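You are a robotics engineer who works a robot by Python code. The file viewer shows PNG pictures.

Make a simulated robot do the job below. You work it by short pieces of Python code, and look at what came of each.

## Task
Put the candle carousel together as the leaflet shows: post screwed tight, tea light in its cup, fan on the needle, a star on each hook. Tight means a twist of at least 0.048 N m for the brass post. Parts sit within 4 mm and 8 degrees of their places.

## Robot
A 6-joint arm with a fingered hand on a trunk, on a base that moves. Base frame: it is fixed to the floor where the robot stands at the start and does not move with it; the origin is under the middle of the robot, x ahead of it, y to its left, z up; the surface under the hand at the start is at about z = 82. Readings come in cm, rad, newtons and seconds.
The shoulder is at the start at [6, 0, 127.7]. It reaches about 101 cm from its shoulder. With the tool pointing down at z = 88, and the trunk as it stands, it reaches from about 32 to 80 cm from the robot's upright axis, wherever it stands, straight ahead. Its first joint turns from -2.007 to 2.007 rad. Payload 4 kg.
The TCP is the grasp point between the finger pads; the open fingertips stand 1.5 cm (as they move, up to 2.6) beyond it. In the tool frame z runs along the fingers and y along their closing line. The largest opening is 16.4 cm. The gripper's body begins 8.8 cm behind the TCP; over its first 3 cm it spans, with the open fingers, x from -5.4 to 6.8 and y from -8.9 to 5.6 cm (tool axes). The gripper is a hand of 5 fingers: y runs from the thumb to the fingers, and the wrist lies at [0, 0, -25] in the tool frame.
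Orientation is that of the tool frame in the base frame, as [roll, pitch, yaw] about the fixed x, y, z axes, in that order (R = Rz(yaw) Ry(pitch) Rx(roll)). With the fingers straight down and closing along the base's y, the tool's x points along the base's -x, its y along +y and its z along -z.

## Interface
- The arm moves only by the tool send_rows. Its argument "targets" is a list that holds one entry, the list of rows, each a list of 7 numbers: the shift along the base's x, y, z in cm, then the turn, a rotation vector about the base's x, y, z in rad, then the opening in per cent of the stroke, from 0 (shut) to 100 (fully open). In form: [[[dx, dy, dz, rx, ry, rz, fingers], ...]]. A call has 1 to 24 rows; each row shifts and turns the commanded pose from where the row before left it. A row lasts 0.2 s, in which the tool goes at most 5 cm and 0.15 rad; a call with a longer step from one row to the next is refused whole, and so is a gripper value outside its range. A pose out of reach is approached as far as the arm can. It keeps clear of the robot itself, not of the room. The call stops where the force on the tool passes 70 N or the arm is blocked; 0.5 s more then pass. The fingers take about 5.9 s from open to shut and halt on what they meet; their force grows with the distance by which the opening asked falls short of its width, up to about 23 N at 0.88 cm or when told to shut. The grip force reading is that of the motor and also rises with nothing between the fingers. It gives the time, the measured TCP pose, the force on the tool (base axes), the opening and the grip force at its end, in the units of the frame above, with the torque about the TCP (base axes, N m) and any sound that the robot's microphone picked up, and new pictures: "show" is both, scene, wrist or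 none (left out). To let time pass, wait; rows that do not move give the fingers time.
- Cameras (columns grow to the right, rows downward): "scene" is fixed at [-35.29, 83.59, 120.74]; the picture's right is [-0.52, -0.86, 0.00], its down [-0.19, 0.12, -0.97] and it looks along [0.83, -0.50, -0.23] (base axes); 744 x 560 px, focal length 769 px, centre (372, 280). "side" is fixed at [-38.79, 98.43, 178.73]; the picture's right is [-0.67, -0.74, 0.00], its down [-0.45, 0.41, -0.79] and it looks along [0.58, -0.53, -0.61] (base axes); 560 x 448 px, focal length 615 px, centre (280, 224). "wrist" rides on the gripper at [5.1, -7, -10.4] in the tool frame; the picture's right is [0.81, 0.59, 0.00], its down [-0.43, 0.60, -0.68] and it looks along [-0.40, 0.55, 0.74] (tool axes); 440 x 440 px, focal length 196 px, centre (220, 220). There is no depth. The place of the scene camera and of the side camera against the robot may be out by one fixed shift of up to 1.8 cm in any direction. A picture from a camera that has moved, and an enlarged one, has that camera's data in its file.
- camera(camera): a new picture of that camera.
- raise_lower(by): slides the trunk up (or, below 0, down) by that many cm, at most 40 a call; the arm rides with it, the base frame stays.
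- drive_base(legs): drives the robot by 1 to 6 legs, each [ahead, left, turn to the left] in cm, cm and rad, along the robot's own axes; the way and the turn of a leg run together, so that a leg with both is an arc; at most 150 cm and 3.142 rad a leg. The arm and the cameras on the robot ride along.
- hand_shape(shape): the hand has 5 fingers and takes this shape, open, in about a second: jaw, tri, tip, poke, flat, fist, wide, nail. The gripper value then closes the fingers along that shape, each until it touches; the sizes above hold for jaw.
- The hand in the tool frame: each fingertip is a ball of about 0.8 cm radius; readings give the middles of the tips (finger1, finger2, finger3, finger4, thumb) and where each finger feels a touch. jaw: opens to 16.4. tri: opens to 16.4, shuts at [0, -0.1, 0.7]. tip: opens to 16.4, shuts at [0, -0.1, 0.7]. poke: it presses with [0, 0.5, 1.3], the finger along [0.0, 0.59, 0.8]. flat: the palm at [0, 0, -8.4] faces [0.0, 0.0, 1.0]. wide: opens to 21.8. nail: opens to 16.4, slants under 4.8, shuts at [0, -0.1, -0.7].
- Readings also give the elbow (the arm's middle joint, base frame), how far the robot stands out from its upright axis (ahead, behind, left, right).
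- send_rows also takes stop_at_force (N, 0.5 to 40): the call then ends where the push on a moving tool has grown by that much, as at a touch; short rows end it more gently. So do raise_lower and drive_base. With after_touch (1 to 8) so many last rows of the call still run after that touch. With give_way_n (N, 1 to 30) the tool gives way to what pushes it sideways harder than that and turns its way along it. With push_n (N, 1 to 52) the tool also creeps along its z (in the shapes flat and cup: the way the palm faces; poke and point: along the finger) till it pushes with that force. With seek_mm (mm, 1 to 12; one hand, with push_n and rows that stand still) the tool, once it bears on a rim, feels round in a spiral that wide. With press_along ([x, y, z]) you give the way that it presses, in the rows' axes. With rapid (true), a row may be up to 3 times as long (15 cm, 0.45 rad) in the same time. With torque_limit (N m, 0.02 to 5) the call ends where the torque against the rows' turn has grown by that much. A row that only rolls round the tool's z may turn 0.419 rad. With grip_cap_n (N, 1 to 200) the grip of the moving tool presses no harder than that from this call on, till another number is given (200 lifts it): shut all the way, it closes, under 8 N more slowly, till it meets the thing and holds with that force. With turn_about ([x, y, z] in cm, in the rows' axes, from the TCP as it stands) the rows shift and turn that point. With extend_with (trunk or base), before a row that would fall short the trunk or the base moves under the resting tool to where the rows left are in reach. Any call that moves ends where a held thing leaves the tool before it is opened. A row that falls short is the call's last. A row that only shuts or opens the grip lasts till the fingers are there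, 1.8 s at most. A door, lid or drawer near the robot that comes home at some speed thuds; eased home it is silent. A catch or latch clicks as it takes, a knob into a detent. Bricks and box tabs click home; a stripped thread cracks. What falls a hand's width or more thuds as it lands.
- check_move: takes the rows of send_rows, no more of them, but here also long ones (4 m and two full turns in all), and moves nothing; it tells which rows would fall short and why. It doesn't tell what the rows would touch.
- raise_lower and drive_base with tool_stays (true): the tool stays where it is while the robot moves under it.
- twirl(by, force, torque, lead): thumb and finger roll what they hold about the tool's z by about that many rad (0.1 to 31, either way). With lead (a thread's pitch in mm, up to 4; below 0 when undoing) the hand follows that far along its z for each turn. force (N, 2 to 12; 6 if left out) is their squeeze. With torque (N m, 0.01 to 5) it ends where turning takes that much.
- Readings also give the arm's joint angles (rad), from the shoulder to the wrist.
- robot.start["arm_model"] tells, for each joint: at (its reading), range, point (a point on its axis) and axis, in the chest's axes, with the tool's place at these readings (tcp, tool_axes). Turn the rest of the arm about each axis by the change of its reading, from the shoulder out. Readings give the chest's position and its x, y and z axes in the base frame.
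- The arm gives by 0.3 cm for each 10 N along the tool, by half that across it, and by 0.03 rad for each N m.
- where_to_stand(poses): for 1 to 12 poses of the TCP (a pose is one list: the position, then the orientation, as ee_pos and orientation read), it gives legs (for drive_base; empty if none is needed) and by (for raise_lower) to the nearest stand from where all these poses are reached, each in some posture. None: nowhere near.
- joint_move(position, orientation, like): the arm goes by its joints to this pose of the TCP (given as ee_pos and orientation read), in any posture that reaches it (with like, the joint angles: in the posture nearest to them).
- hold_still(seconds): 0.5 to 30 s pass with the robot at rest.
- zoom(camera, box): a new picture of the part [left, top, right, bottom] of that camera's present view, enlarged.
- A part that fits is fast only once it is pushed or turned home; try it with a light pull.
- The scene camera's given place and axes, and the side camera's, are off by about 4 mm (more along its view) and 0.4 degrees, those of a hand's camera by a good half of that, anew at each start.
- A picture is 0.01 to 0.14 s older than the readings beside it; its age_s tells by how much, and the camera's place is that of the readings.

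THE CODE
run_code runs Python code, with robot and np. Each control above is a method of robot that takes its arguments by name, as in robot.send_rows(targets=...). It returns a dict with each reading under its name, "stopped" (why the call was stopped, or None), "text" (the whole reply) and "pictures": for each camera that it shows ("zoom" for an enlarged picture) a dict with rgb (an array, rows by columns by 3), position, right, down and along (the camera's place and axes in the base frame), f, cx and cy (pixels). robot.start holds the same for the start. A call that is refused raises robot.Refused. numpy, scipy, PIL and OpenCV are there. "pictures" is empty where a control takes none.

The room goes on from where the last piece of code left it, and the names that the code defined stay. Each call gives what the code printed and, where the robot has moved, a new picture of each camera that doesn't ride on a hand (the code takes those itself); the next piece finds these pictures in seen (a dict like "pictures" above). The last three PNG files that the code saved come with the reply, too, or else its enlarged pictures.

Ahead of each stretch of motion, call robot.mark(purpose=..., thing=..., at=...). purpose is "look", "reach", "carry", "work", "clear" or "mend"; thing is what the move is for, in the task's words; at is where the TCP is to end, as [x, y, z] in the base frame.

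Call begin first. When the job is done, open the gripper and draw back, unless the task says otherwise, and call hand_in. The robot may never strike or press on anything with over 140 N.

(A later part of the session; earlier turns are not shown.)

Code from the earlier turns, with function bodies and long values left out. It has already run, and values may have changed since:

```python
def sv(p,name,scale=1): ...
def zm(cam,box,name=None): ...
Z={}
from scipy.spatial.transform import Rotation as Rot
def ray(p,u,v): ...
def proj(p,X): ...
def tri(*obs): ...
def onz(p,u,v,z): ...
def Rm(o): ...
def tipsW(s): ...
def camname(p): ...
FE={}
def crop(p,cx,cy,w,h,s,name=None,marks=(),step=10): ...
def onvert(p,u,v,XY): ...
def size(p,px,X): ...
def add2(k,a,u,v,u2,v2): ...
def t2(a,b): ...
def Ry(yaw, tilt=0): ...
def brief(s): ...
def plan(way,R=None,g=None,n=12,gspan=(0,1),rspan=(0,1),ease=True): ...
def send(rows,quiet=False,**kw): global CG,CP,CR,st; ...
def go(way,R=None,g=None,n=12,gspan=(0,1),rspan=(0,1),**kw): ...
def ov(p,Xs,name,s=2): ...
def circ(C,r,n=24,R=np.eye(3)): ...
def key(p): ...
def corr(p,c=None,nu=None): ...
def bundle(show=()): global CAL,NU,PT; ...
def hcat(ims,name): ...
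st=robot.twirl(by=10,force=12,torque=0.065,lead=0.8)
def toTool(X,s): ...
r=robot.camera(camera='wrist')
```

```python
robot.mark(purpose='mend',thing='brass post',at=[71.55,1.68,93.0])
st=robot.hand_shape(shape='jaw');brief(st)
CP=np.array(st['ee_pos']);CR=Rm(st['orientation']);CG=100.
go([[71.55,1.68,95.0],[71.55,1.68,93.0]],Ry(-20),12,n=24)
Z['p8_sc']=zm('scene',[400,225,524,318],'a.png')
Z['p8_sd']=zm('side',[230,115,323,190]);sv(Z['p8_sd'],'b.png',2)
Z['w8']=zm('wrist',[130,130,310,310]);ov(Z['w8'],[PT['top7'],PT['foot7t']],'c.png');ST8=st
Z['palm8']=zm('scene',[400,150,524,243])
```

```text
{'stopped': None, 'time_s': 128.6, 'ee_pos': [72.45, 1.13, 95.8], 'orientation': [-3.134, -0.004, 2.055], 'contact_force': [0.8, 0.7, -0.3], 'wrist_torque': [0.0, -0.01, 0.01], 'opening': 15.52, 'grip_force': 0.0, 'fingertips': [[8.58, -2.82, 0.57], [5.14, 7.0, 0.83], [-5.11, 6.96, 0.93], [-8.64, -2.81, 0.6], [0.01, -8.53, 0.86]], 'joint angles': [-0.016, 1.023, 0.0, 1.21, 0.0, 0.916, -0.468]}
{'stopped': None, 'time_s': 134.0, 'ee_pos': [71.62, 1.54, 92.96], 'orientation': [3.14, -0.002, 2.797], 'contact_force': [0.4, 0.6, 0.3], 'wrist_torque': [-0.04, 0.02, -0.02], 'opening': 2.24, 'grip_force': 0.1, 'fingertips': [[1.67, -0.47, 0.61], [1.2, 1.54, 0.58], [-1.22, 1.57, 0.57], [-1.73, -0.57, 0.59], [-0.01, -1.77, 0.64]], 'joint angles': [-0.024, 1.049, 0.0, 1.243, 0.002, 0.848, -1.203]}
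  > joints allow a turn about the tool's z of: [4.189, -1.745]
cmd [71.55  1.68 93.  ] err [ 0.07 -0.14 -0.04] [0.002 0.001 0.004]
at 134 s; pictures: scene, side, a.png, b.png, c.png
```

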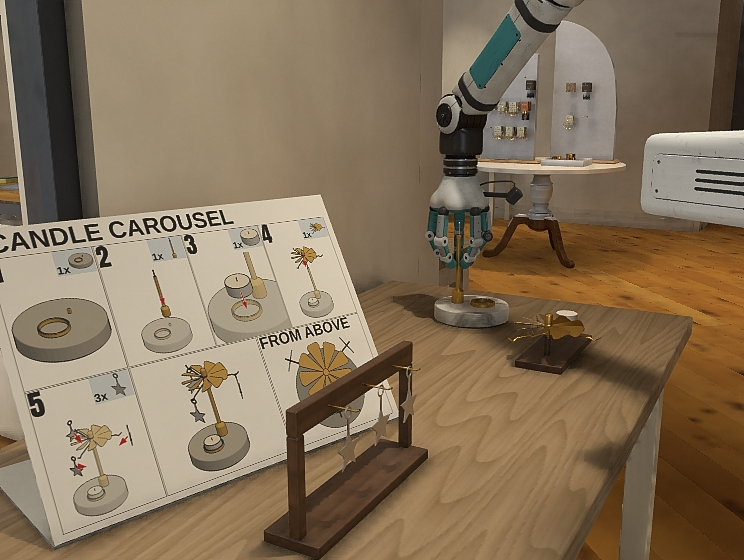

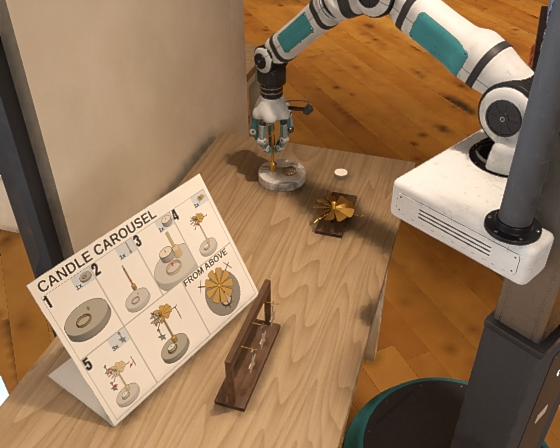

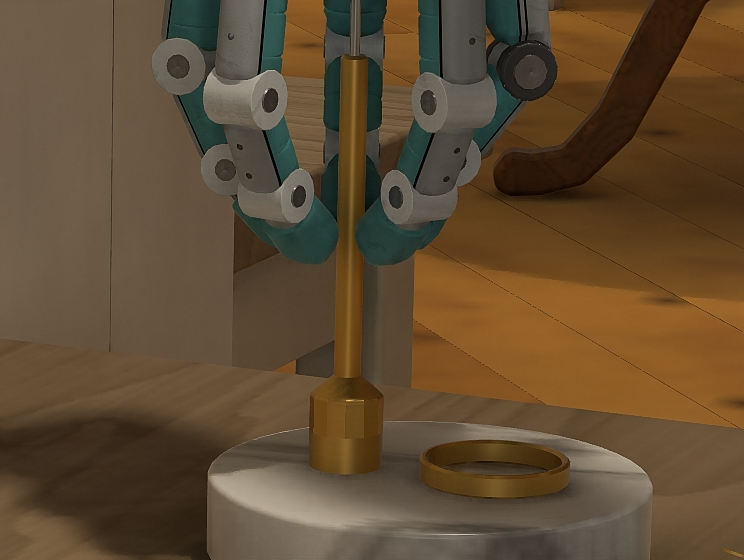

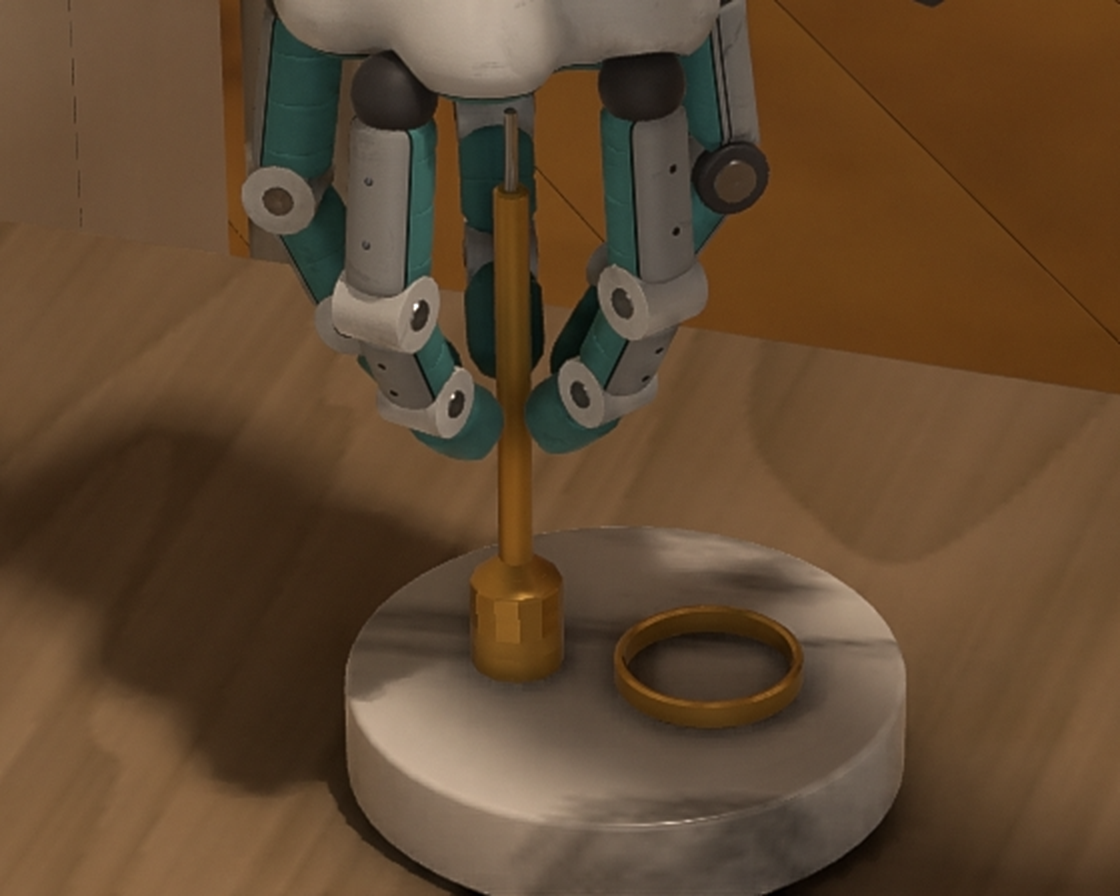

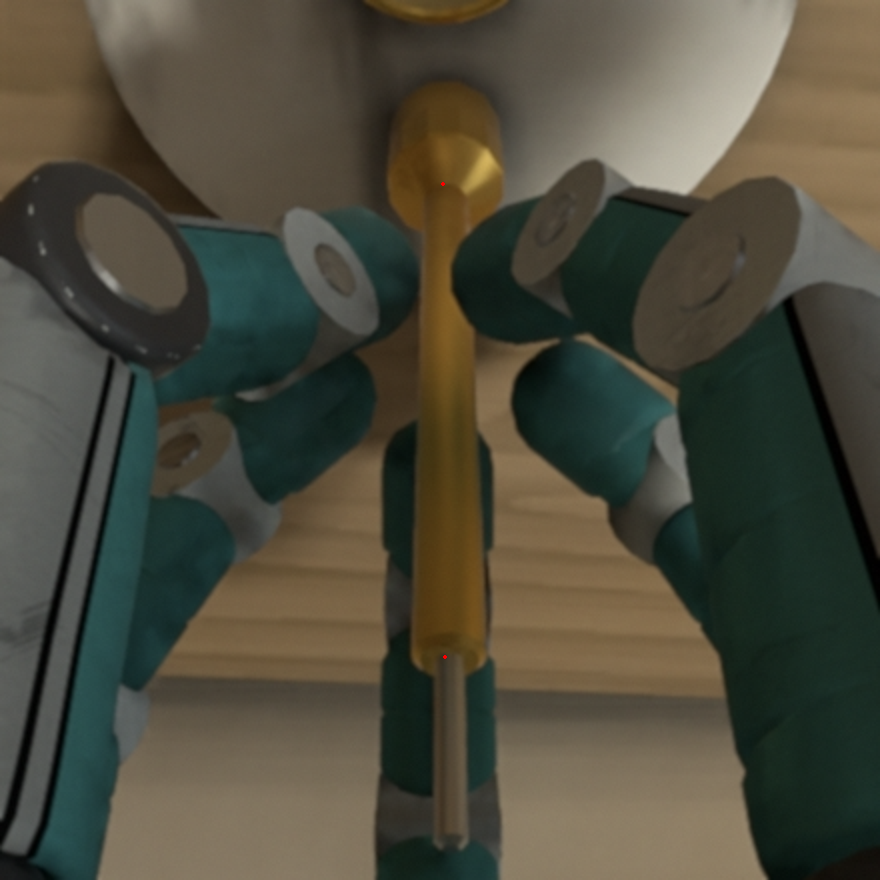

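```python
send([[-0.07,0.11,0,0,0,0,8],[0,0,0,0,0,0,0],[0,0,0,0,0,0,0],[0,0,0,0,0,0,0]],grip_cap_n=20)
sv(Z['palm8'],'a.png')
Z['p9_sc']=zm('scene',[400,225,524,318],'b.png')
Z['w9']=zm('wrist',[130,130,310,310]);sv(Z['w9'],'c.png',2)
```

```text
{'stopped': None, 'time_s': 136.8, 'ee_pos': [71.42, 1.76, 92.71], 'orientation': [-3.141, -0.004, 2.797], 'contact_force': [-1.2, 0.6, -4.3], 'wrist_torque': [0.02, 0.03, 0.01], 'opening': 0.16, 'grip_force': 19.3, 'fingertips': [[0.85, -0.22, 0.6], [0.47, 0.75, 0.73], [-0.5, 0.69, 0.71], [-0.91, -0.34, 0.65], [-0.02, -0.88, 0.62]], 'joint angles': [-0.024, 1.047, 0.0, 1.251, 0.002, 0.845, -1.201]}
  > mean force: [-0.48, -0.49, -0.53]
  > touch: [[0.44, -0.05, 0.63], [0.3, 0.25, 0.8], [-0.41, 0.33, 0.79], [-0.38, -0.05, 0.61], [0.06, -0.42, 0.61]]
  > joints allow a turn about the tool's z of: [4.189, -1.745]
cmd [71.48  1.79 93.  ] err [-0.06 -0.03 -0.29] [0.001 0.004 0.004]
at 137 s; pictures: scene, side, a.png, b.png, c.png
```

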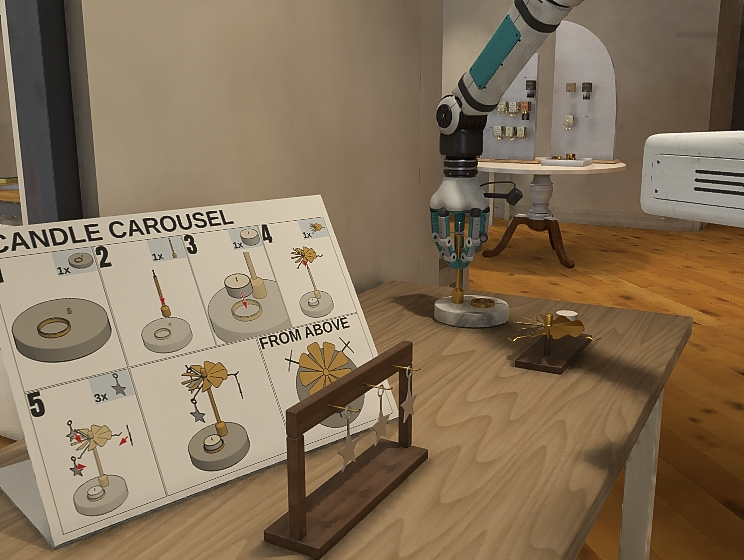

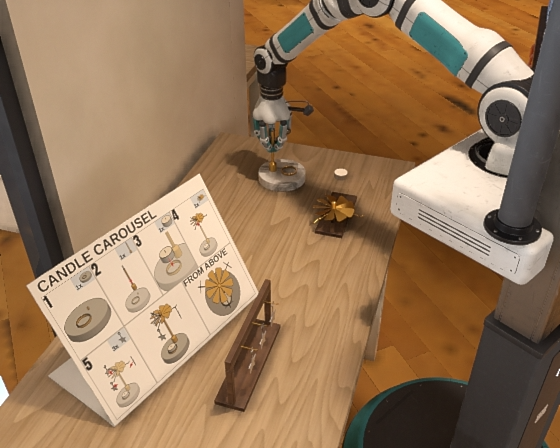

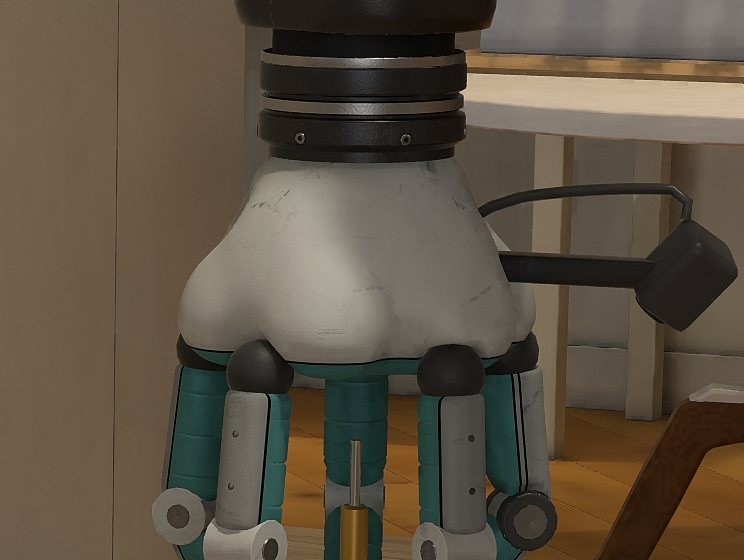

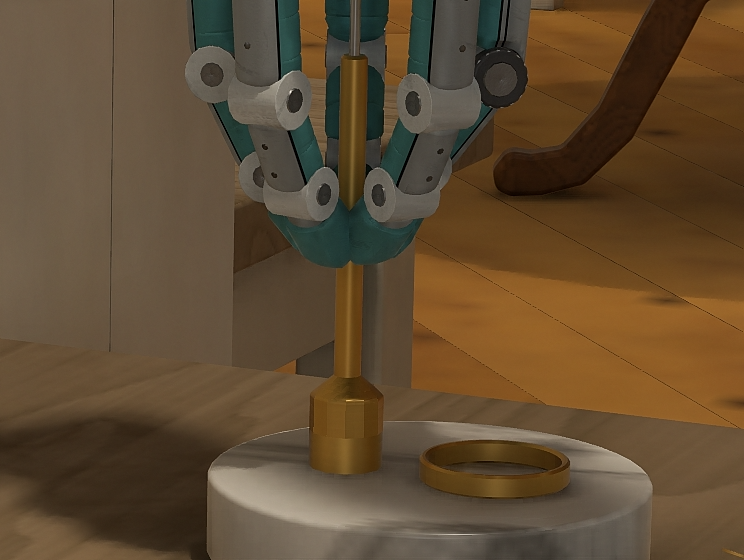

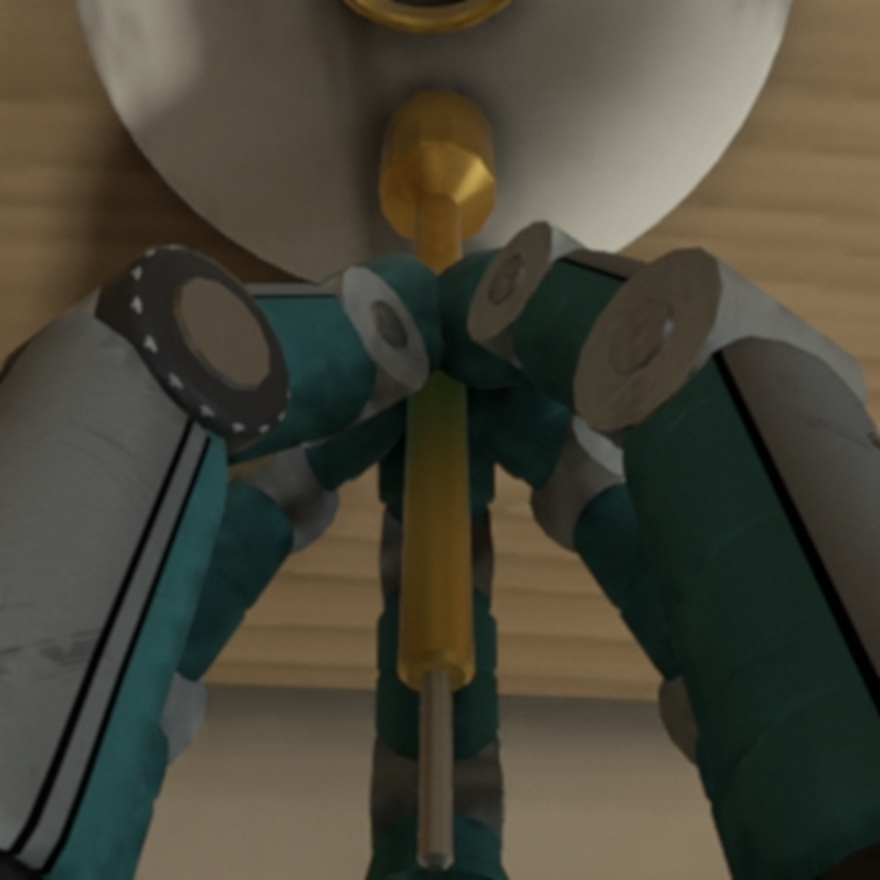

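```python
robot.mark(purpose='work',thing='brass post',at=[71.48,1.79,92.8])
rows=[[0,0,-0.1,0,0,-0.02,0]]*2+[[0,0,0,0,0,-0.035,0]]*20
send(rows,torque_limit=0.07)
Z['p10_sc']=zm('scene',[400,225,524,318],'a.png')
hcat([crop(Z[k],346,430,100,100,5) for k in ['p9_sc','p10_sc']],'b.png')
Z['w10']=zm('wrist',[130,130,310,310]);sv(Z['w10'],'c.png',2)
```

```text
{'stopped': 'stopped in row 10: the torque grew by the amount asked; the commanded pose is now the measured one', 'time_s': 141.4, 'ee_pos': [71.44, 1.77, 92.67], 'orientation': [-3.141, -0.004, 2.512], 'contact_force': [3.1, 0.3, -0.3], 'wrist_torque': [0.02, 0.0, 0.09], 'opening': 0.16, 'grip_force': 20.3, 'fingertips': [[0.85, -0.22, 0.6], [0.43, 0.68, 0.7], [-0.5, 0.69, 0.71], [-0.71, -0.32, 0.6], [-0.07, -0.77, 0.66]], 'joint angles': [-0.024, 1.047, 0.0, 1.253, 0.005, 0.841, -0.922]}
  > touch: [[0.37, -0.13, 0.6], [0.24, 0.3, 0.68], [-0.22, 0.31, 0.7], [-0.34, -0.15, 0.62], [0.08, -0.46, 0.68]]
  > joints allow a turn about the tool's z of: [3.84, -2.094]
  > stopped in row 10: the torque grew by the amount asked; the commanded pose is now the measured one
cmd [71.44  1.77 92.67] err [0. 0. 0.] [0.003 0.003 0.459]
at 141 s; pictures: scene, side, a.png, b.png, c.png
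```

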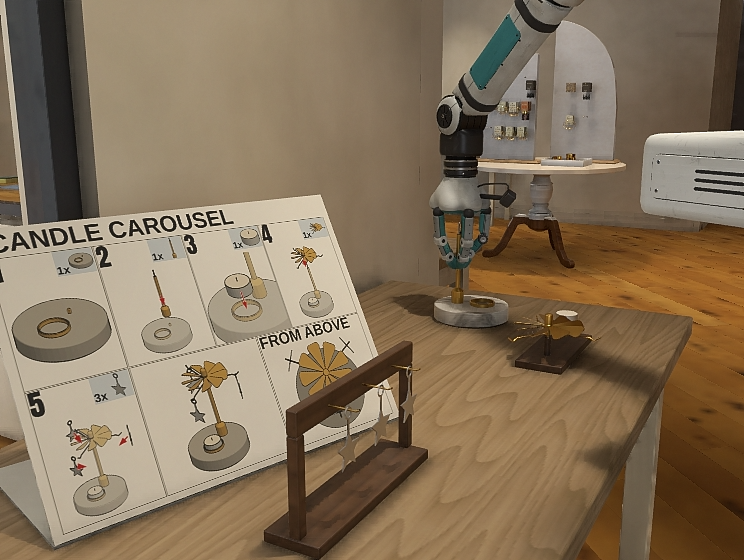

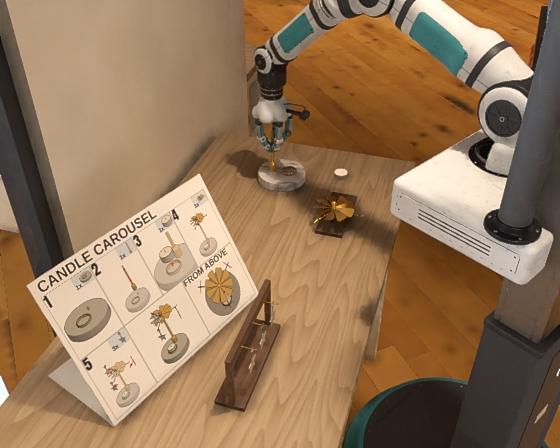

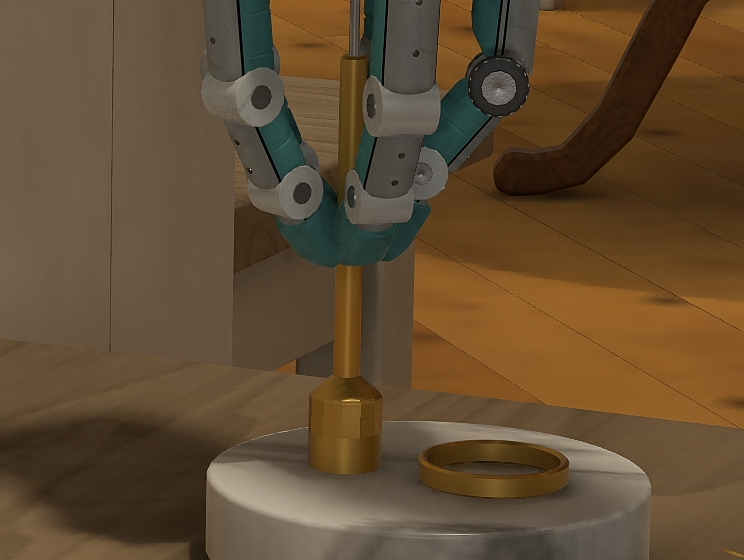

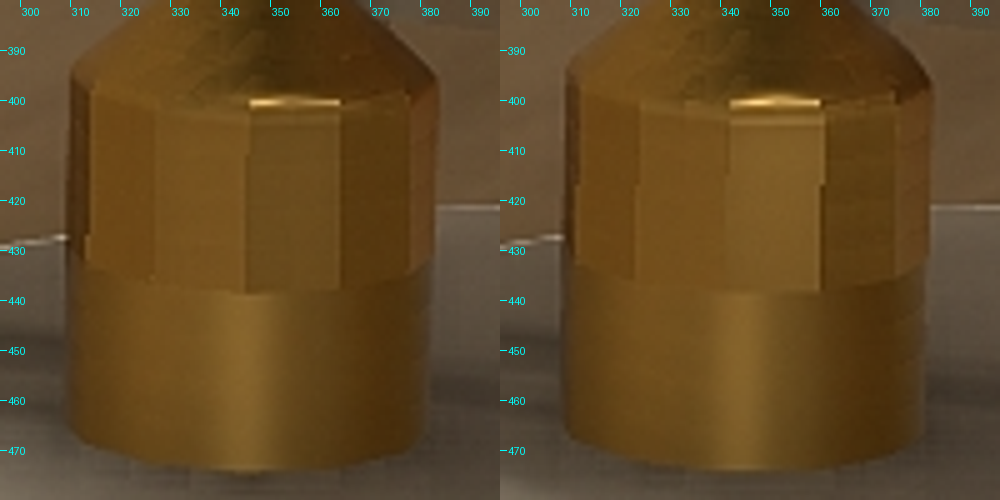

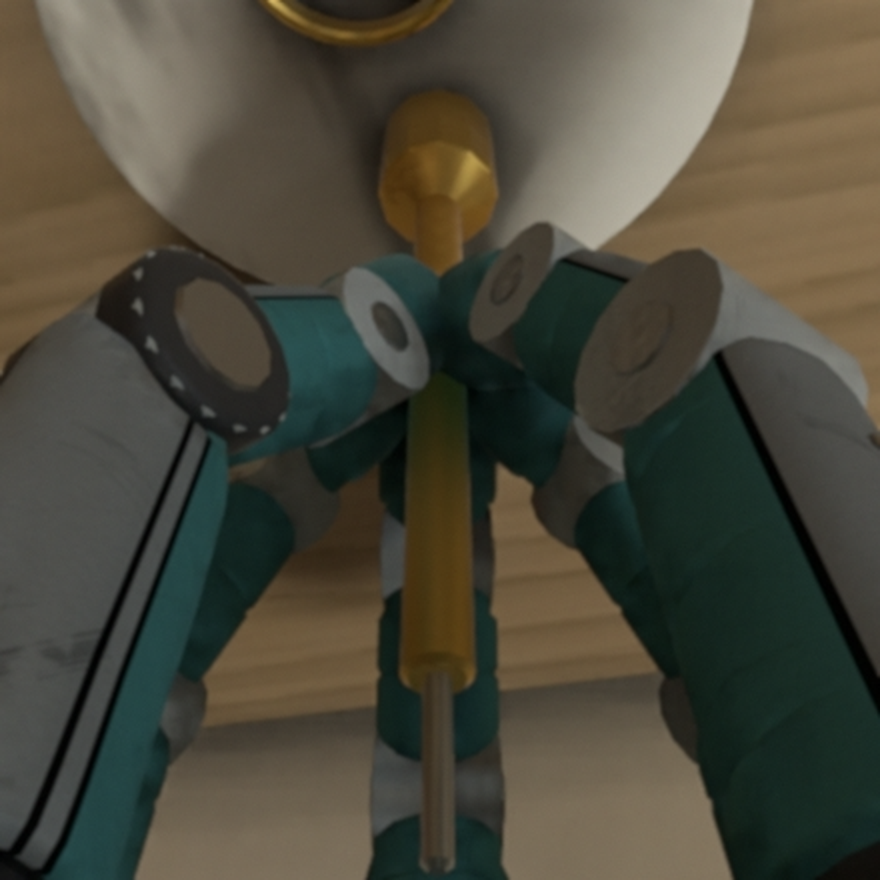

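```python
CR=Rm(st['orientation'])
tz=[]
for i in range(6):
    st=robot.hold_still(seconds=0.5);tz.append(st['wrist_torque']);print(st['wrist_torque'],st.get('mean force'),st['ee_pos'])
print(np.mean(tz,0))
CP=np.array(st['ee_pos'])
Z['palm10']=zm('scene',[400,150,524,243],'a.png')
Z['palm10s']=zm('side',[225,65,318,140]);sv(Z['palm10s'],'b.png',2)
R_=Rm(st['orientation'])
pp=[CP+R_@[r*np.cos(a),r*np.sin(a),-10] for a in np.radians(np.arange(-18,342,36)) for r in (4.5,5.5)]
ov(Z['palm10s'],pp,'b.png');ov(Z['palm10'],pp,'a.png')
```

```text
[-0.01, 0.01, 0.08] [2.38, 0.61, -0.18] [71.44, 1.77, 92.67]
[-0.01, -0.02, 0.07] [2.89, 1.02, 0.15] [71.44, 1.78, 92.67]
[-0.02, -0.01, 0.05] [2.98, 1.01, 0.32] [71.44, 1.78, 92.67]
[0.0, 0.05, 0.06] [2.95, 0.3, 0.2] [71.44, 1.77, 92.67]
[0.05, 0.02, 0.06] [2.99, 0.58, -0.02] [71.44, 1.77, 92.67]
[0.0, 0.0, 0.05] [2.9, 0.74, -0.16] [71.44, 1.77, 92.67]
[0.002 0.008 0.062]
at 145 s; pictures: scene, side, b.png, a.png
```

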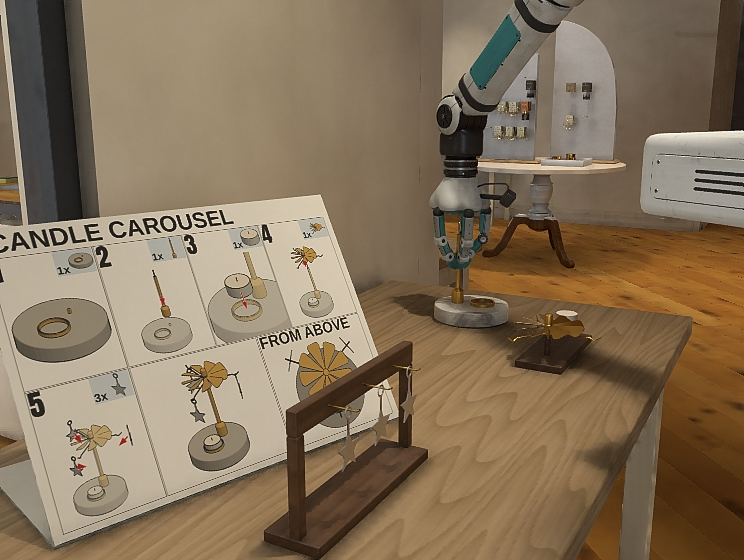

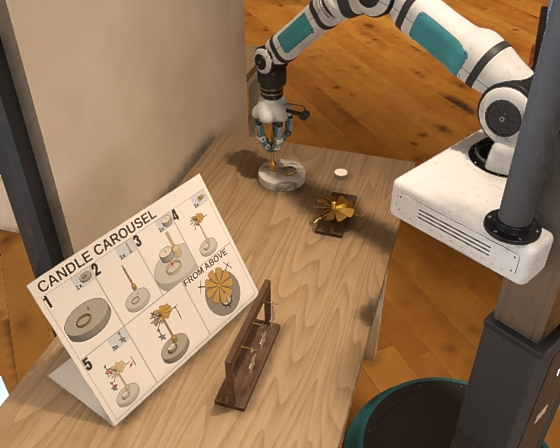

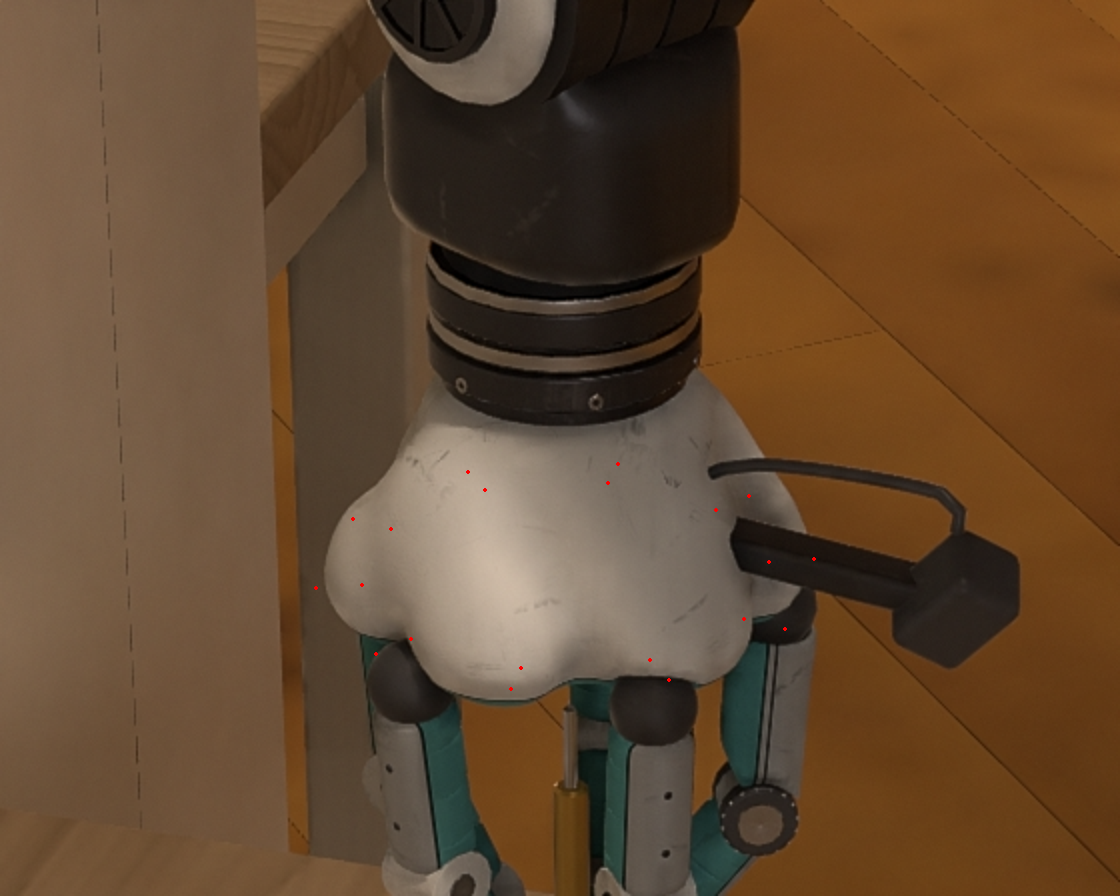

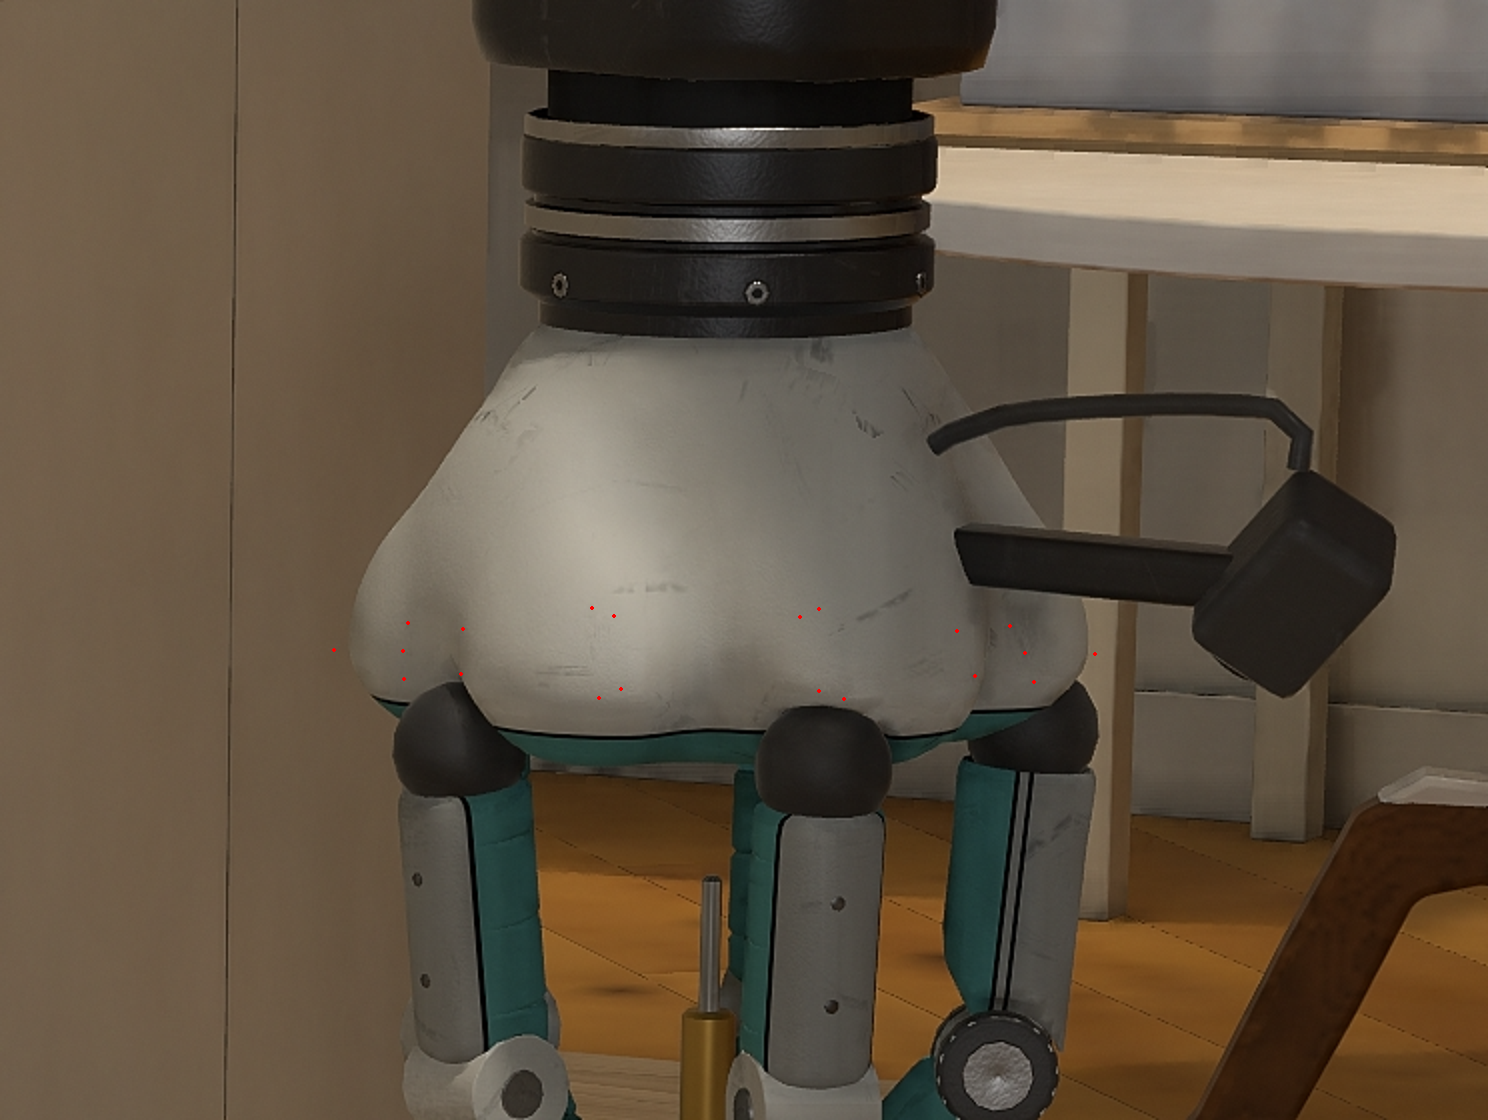

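```python
def Rt(yaw,tilt,az):
    a=np.radians(az);return Rot.from_rotvec(-np.radians(tilt)*np.array([-np.sin(a),np.cos(a),0])).as_matrix()@Ry(yaw)
robot.mark(purpose='clear',thing='brass post',at=[71.45,1.77,101.6])
send([[0,0,0,0,0,0,14]],quiet=True)
go([[71.45,1.77,101.6]],None,20,n=6,quiet=True)
RT=Rt(-54.5,6,35.5);print(RT[:,2])
TEA=np.array([59.0,-12.8,83.32]);G=TEA-0.68*RT[:,2]
robot.mark(purpose='reach',thing='tea light',at=G.tolist())
go([[68,-2.3,102.3],[61,-10.5,98],G+[0,0,6],G+[0,0,2.6]],RT,33,n=16)
Z['t1_sc']=zm('scene',[505,255,629,348],'a.png')
Z['t1_sd']=zm('side',[297,125,390,200]);sv(Z['t1_sd'],'b.png',2)
Z['wt1']=zm('wrist',[160,125,280,245]);ov(Z['wt1'],circ(PT['tea'],1.92)+[PT['tea']],'c.png');print(PT['tea'])
```

```text
[ 0.085  0.061 -0.995]
{'stopped': None, 'time_s': 151.8, 'ee_pos': [59.01, -12.92, 86.59], 'orientation': [3.033, -0.002, 2.185], 'contact_force': [-0.1, 1.4, -0.3], 'wrist_torque': [0.01, 0.0, 0.01], 'opening': 5.35, 'grip_force': 0.2, 'fingertips': [[3.35, -1.12, 0.66], [2.02, 2.89, 0.65], [-2.02, 2.79, 0.64], [-3.41, -1.11, 0.65], [0.03, -3.51, 0.67]], 'joint angles': [0.281, 0.929, 0.0, 1.735, 0.216, 0.419, -1.091]}
  > joints allow a turn about the tool's z of: [4.014, -1.92]
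cmd [ 58.942 -12.841  86.596] err [ 0.068 -0.079 -0.006] [ 0.004 -0.002 -0.005]
[ 59.054 -12.837  83.692]
at 152 s; pictures: scene, side, a.png, b.png, c.png
```

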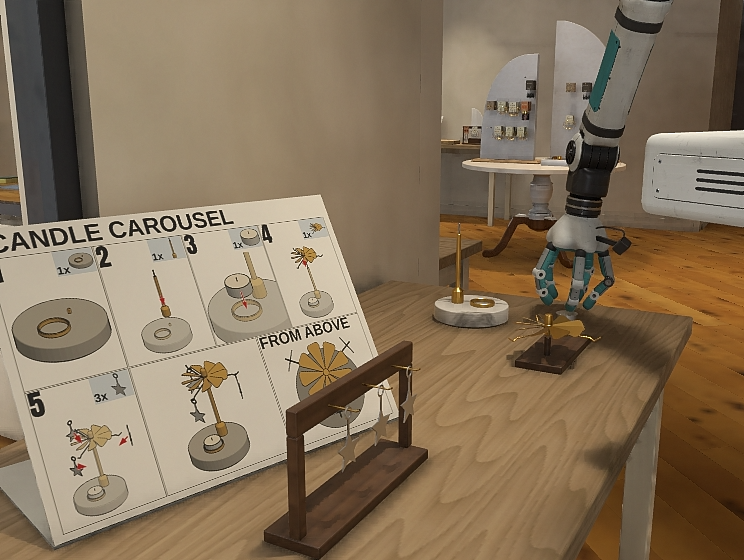

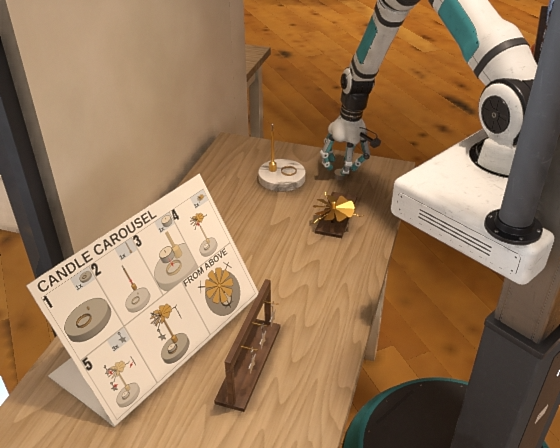

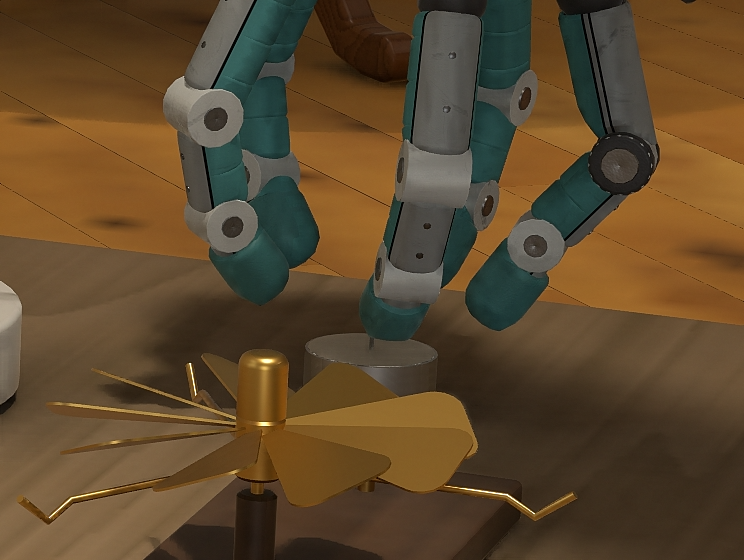

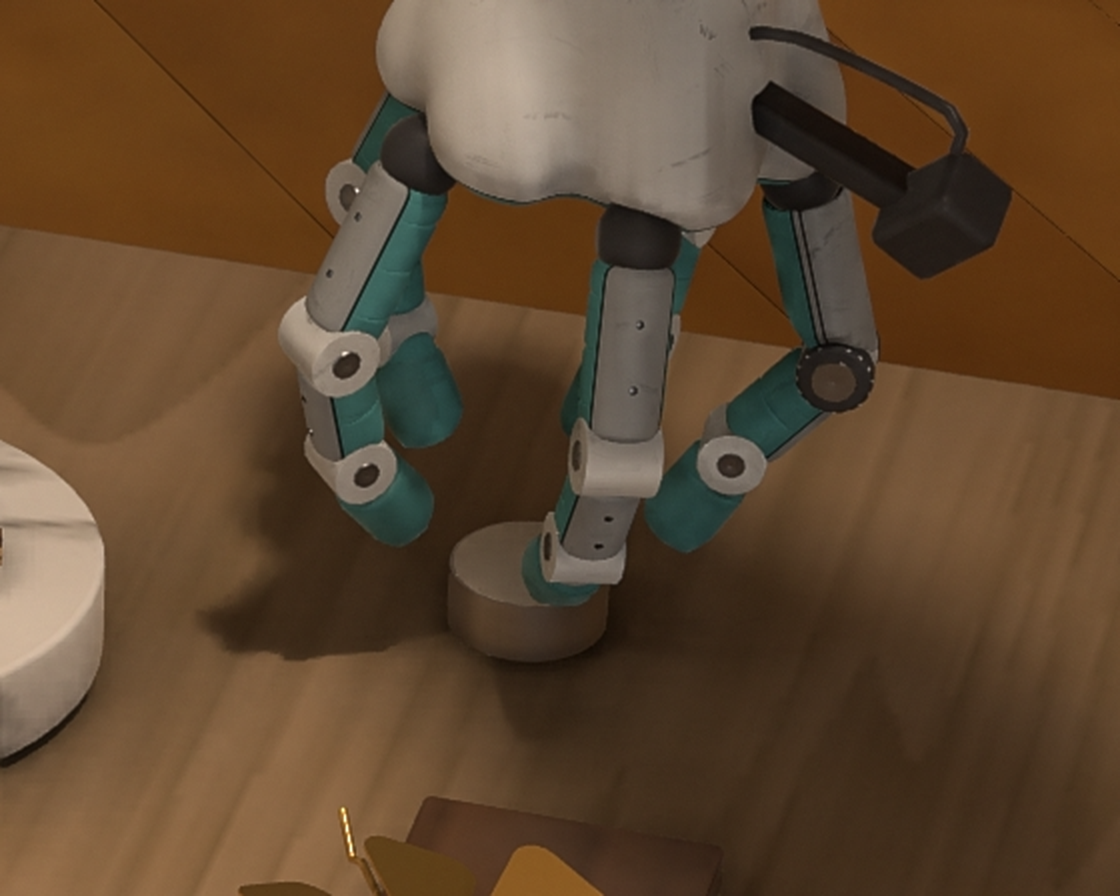

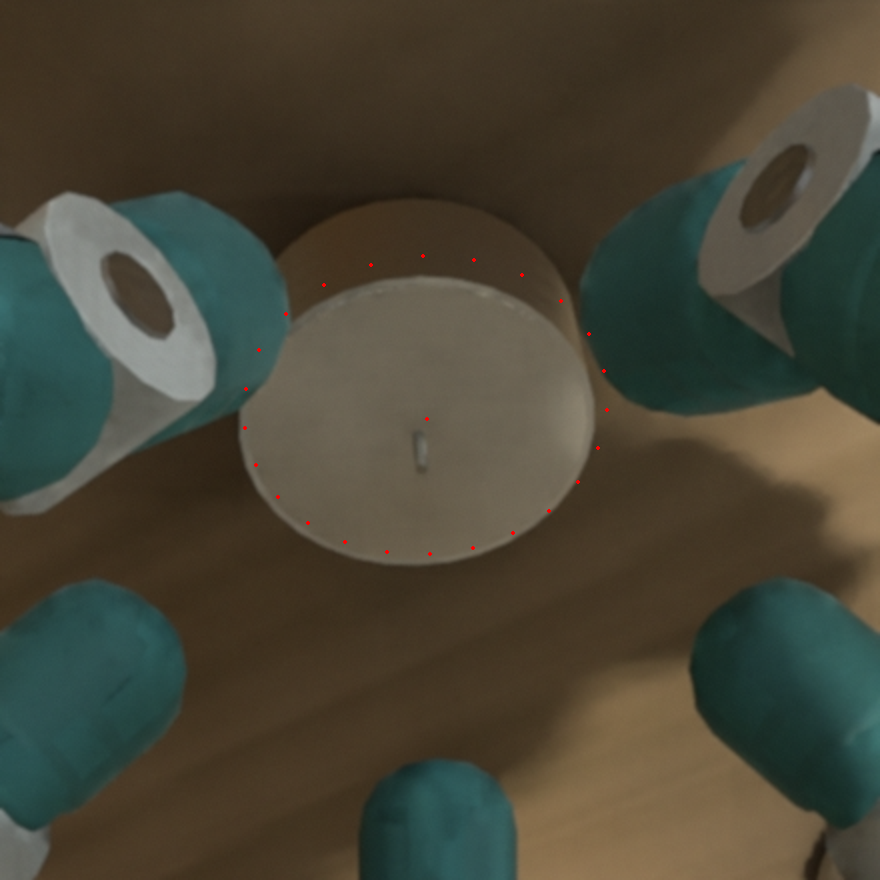

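```python
FE['tea'].append((Z['wt1'],209.3,217,2))
FE['wick']=[(Z['post_sd'],265,121.5,1),(Z['w2c'],219,237,2),(Z['wt1'],211,234,2)]
X=onz(corr(Z['wt1']),209.3,217,83.68);print(X)
G=np.array([X[0],X[1],83.30])-0.68*RT[:,2]
off=CP-np.array(st['ee_pos'])
robot.mark(purpose='reach',thing='tea light',at=G.tolist())
go([G+off+[0,0,1],G+off],None,29,n=7,stop_at_force=4)
Z['t2_sc']=zm('scene',[505,255,629,348],'a.png')
Z['t2_sd']=zm('side',[297,125,390,200]);sv(Z['t2_sd'],'b.png',2)
Z['wt2']=zm('wrist',[160,150,280,270]);ov(Z['wt2'],circ(X,1.9)+[X]+list(tipsW(st)),'c.png')
```

```text
[ 59.253 -12.925  83.68 ]
{'stopped': None, 'time_s': 153.6, 'ee_pos': [59.15, -12.96, 83.95], 'orientation': [3.034, -0.001, 2.187], 'contact_force': [-0.5, 1.0, -0.3], 'wrist_torque': [-0.02, 0.0, -0.01], 'opening': 4.84, 'grip_force': 0.1, 'fingertips': [[3.01, -0.98, 0.59], [1.86, 2.56, 0.69], [-1.9, 2.64, 0.55], [-2.87, -1.0, 0.7], [-0.07, -3.24, 0.73]], 'joint angles': [0.283, 0.995, 0.0, 1.696, 0.232, 0.391, -1.11]}
  > joints allow a turn about the tool's z of: [4.014, -1.92]
cmd [ 59.127 -12.888  83.983] err [ 0.023 -0.072 -0.033] [ 0.002 -0.002 -0.003]
at 154 s; pictures: scene, side, a.png, b.png, c.png
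```

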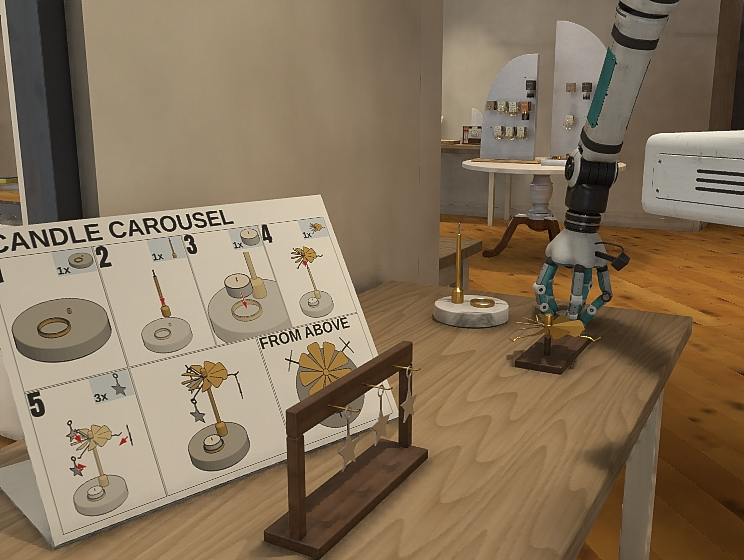

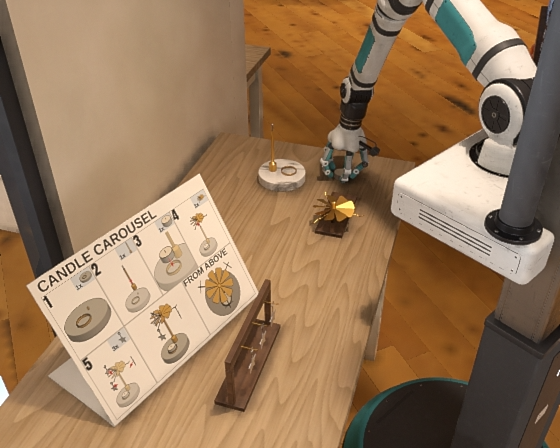

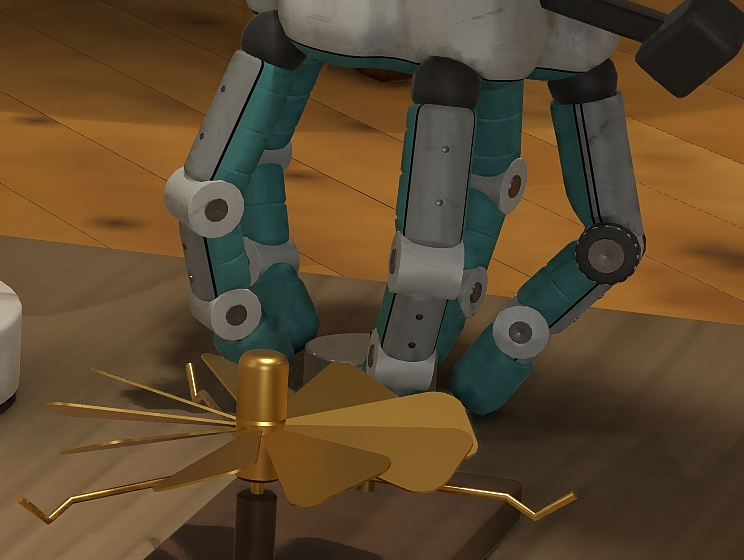

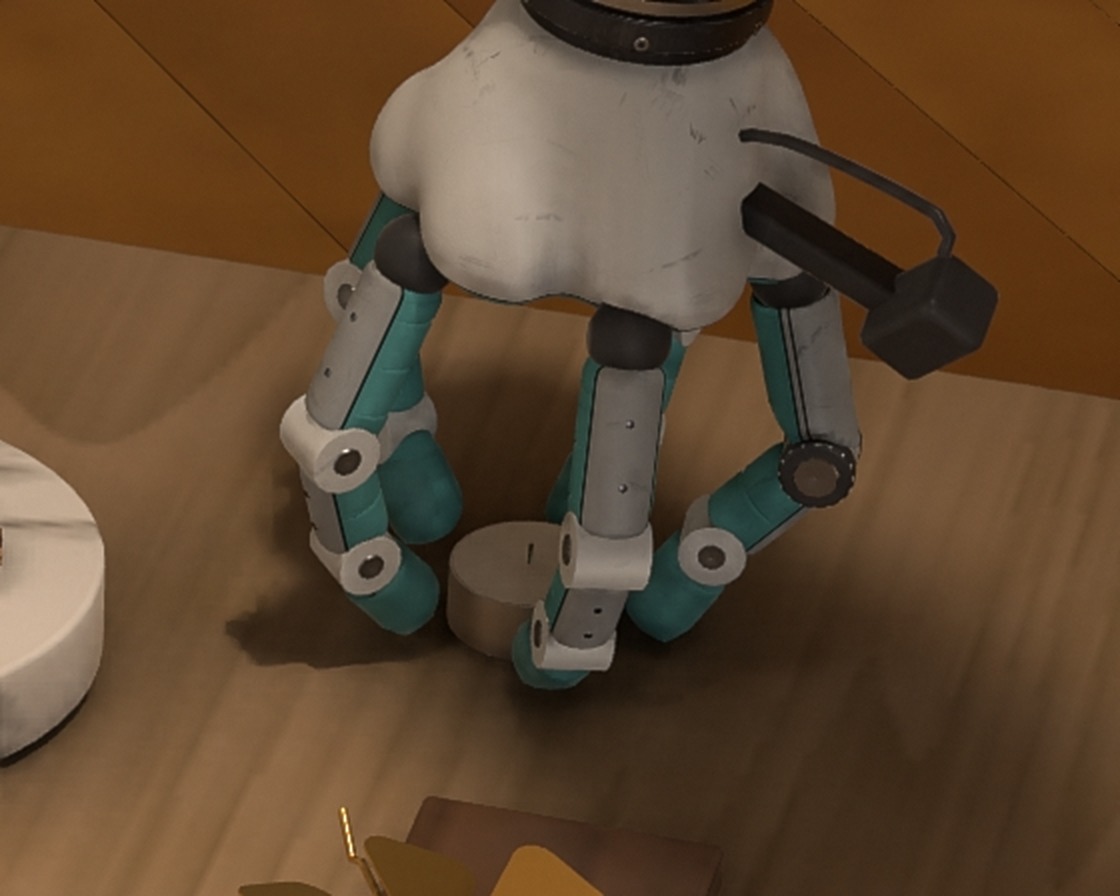

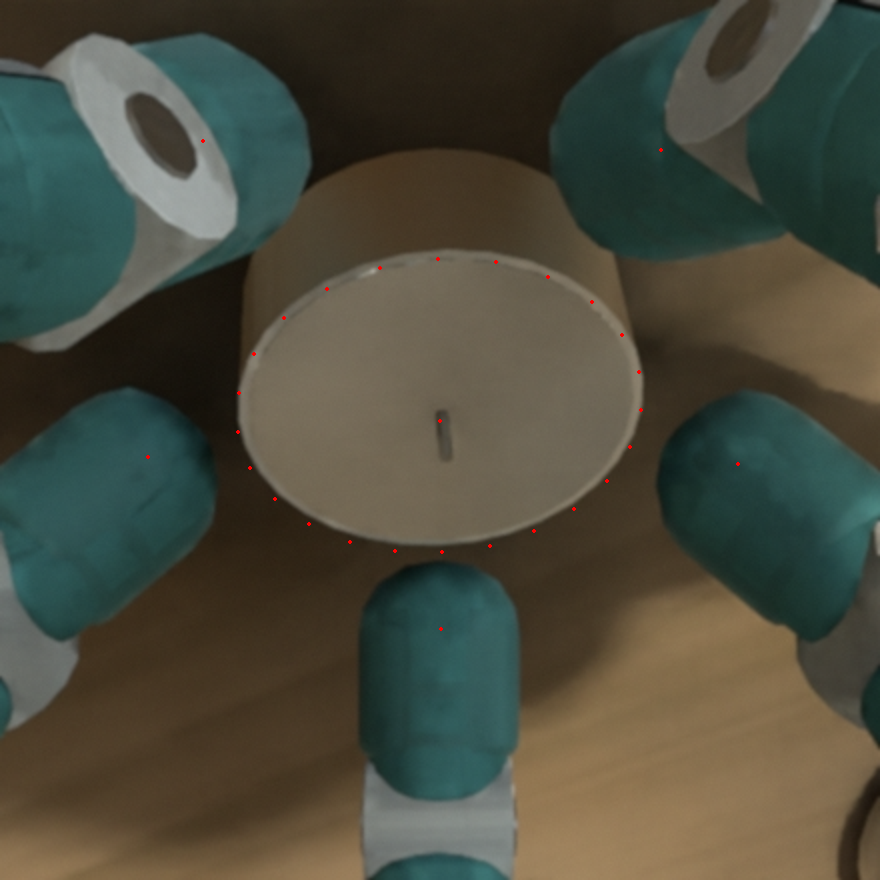

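```python
send([[0,0,-0.1,0,0,0,27],[0,0,0,0,0,0,0],[0,0,0,0,0,0,0]],grip_cap_n=6)
Z['wt3']=zm('wrist',[160,150,280,270]);ov(Z['wt3'],circ(X,1.9)+[X]+list(tipsW(st)),'c.png')
Z['b3_sc']=zm('scene',[415,250,539,343],'a.png')
Z['b3_sd']=zm('side',[230,118,323,193]);sv(Z['b3_sd'],'b.png',2)
Z['n3_sc']=zm('scene',[400,200,524,293])
ST_T=st
```

```text
{'stopped': None, 'time_s': 154.7, 'ee_pos': [59.11, -13.0, 83.77], 'orientation': [3.035, -0.004, 2.186], 'contact_force': [0.2, 0.6, -0.2], 'wrist_torque': [0.02, 0.01, -0.01], 'opening': 4.35, 'grip_force': 5.8, 'fingertips': [[2.4, -0.84, 0.3], [1.49, 1.95, 0.52], [-1.5, 2.06, 0.4], [-2.37, -0.8, 0.46], [0.03, -2.6, 0.5]], 'joint angles': [0.281, 0.997, 0.0, 1.696, 0.232, 0.389, -1.11]}
  > mean force: [0.19, 0.11, -0.35]
  > touch: [[1.8, -0.62, 0.49], [1.05, 1.5, 0.39], [-1.12, 1.53, 0.42], [-1.76, -0.52, 0.49], [0.0, -1.92, 0.46]]
  > joints allow a turn about the tool's z of: [4.014, -1.92]
cmd [ 59.127 -12.888  83.883] err [-0.017 -0.112 -0.113] [ 0.004  0.001 -0.004]
at 155 s; pictures: scene, side, c.png, a.png, b.png
```

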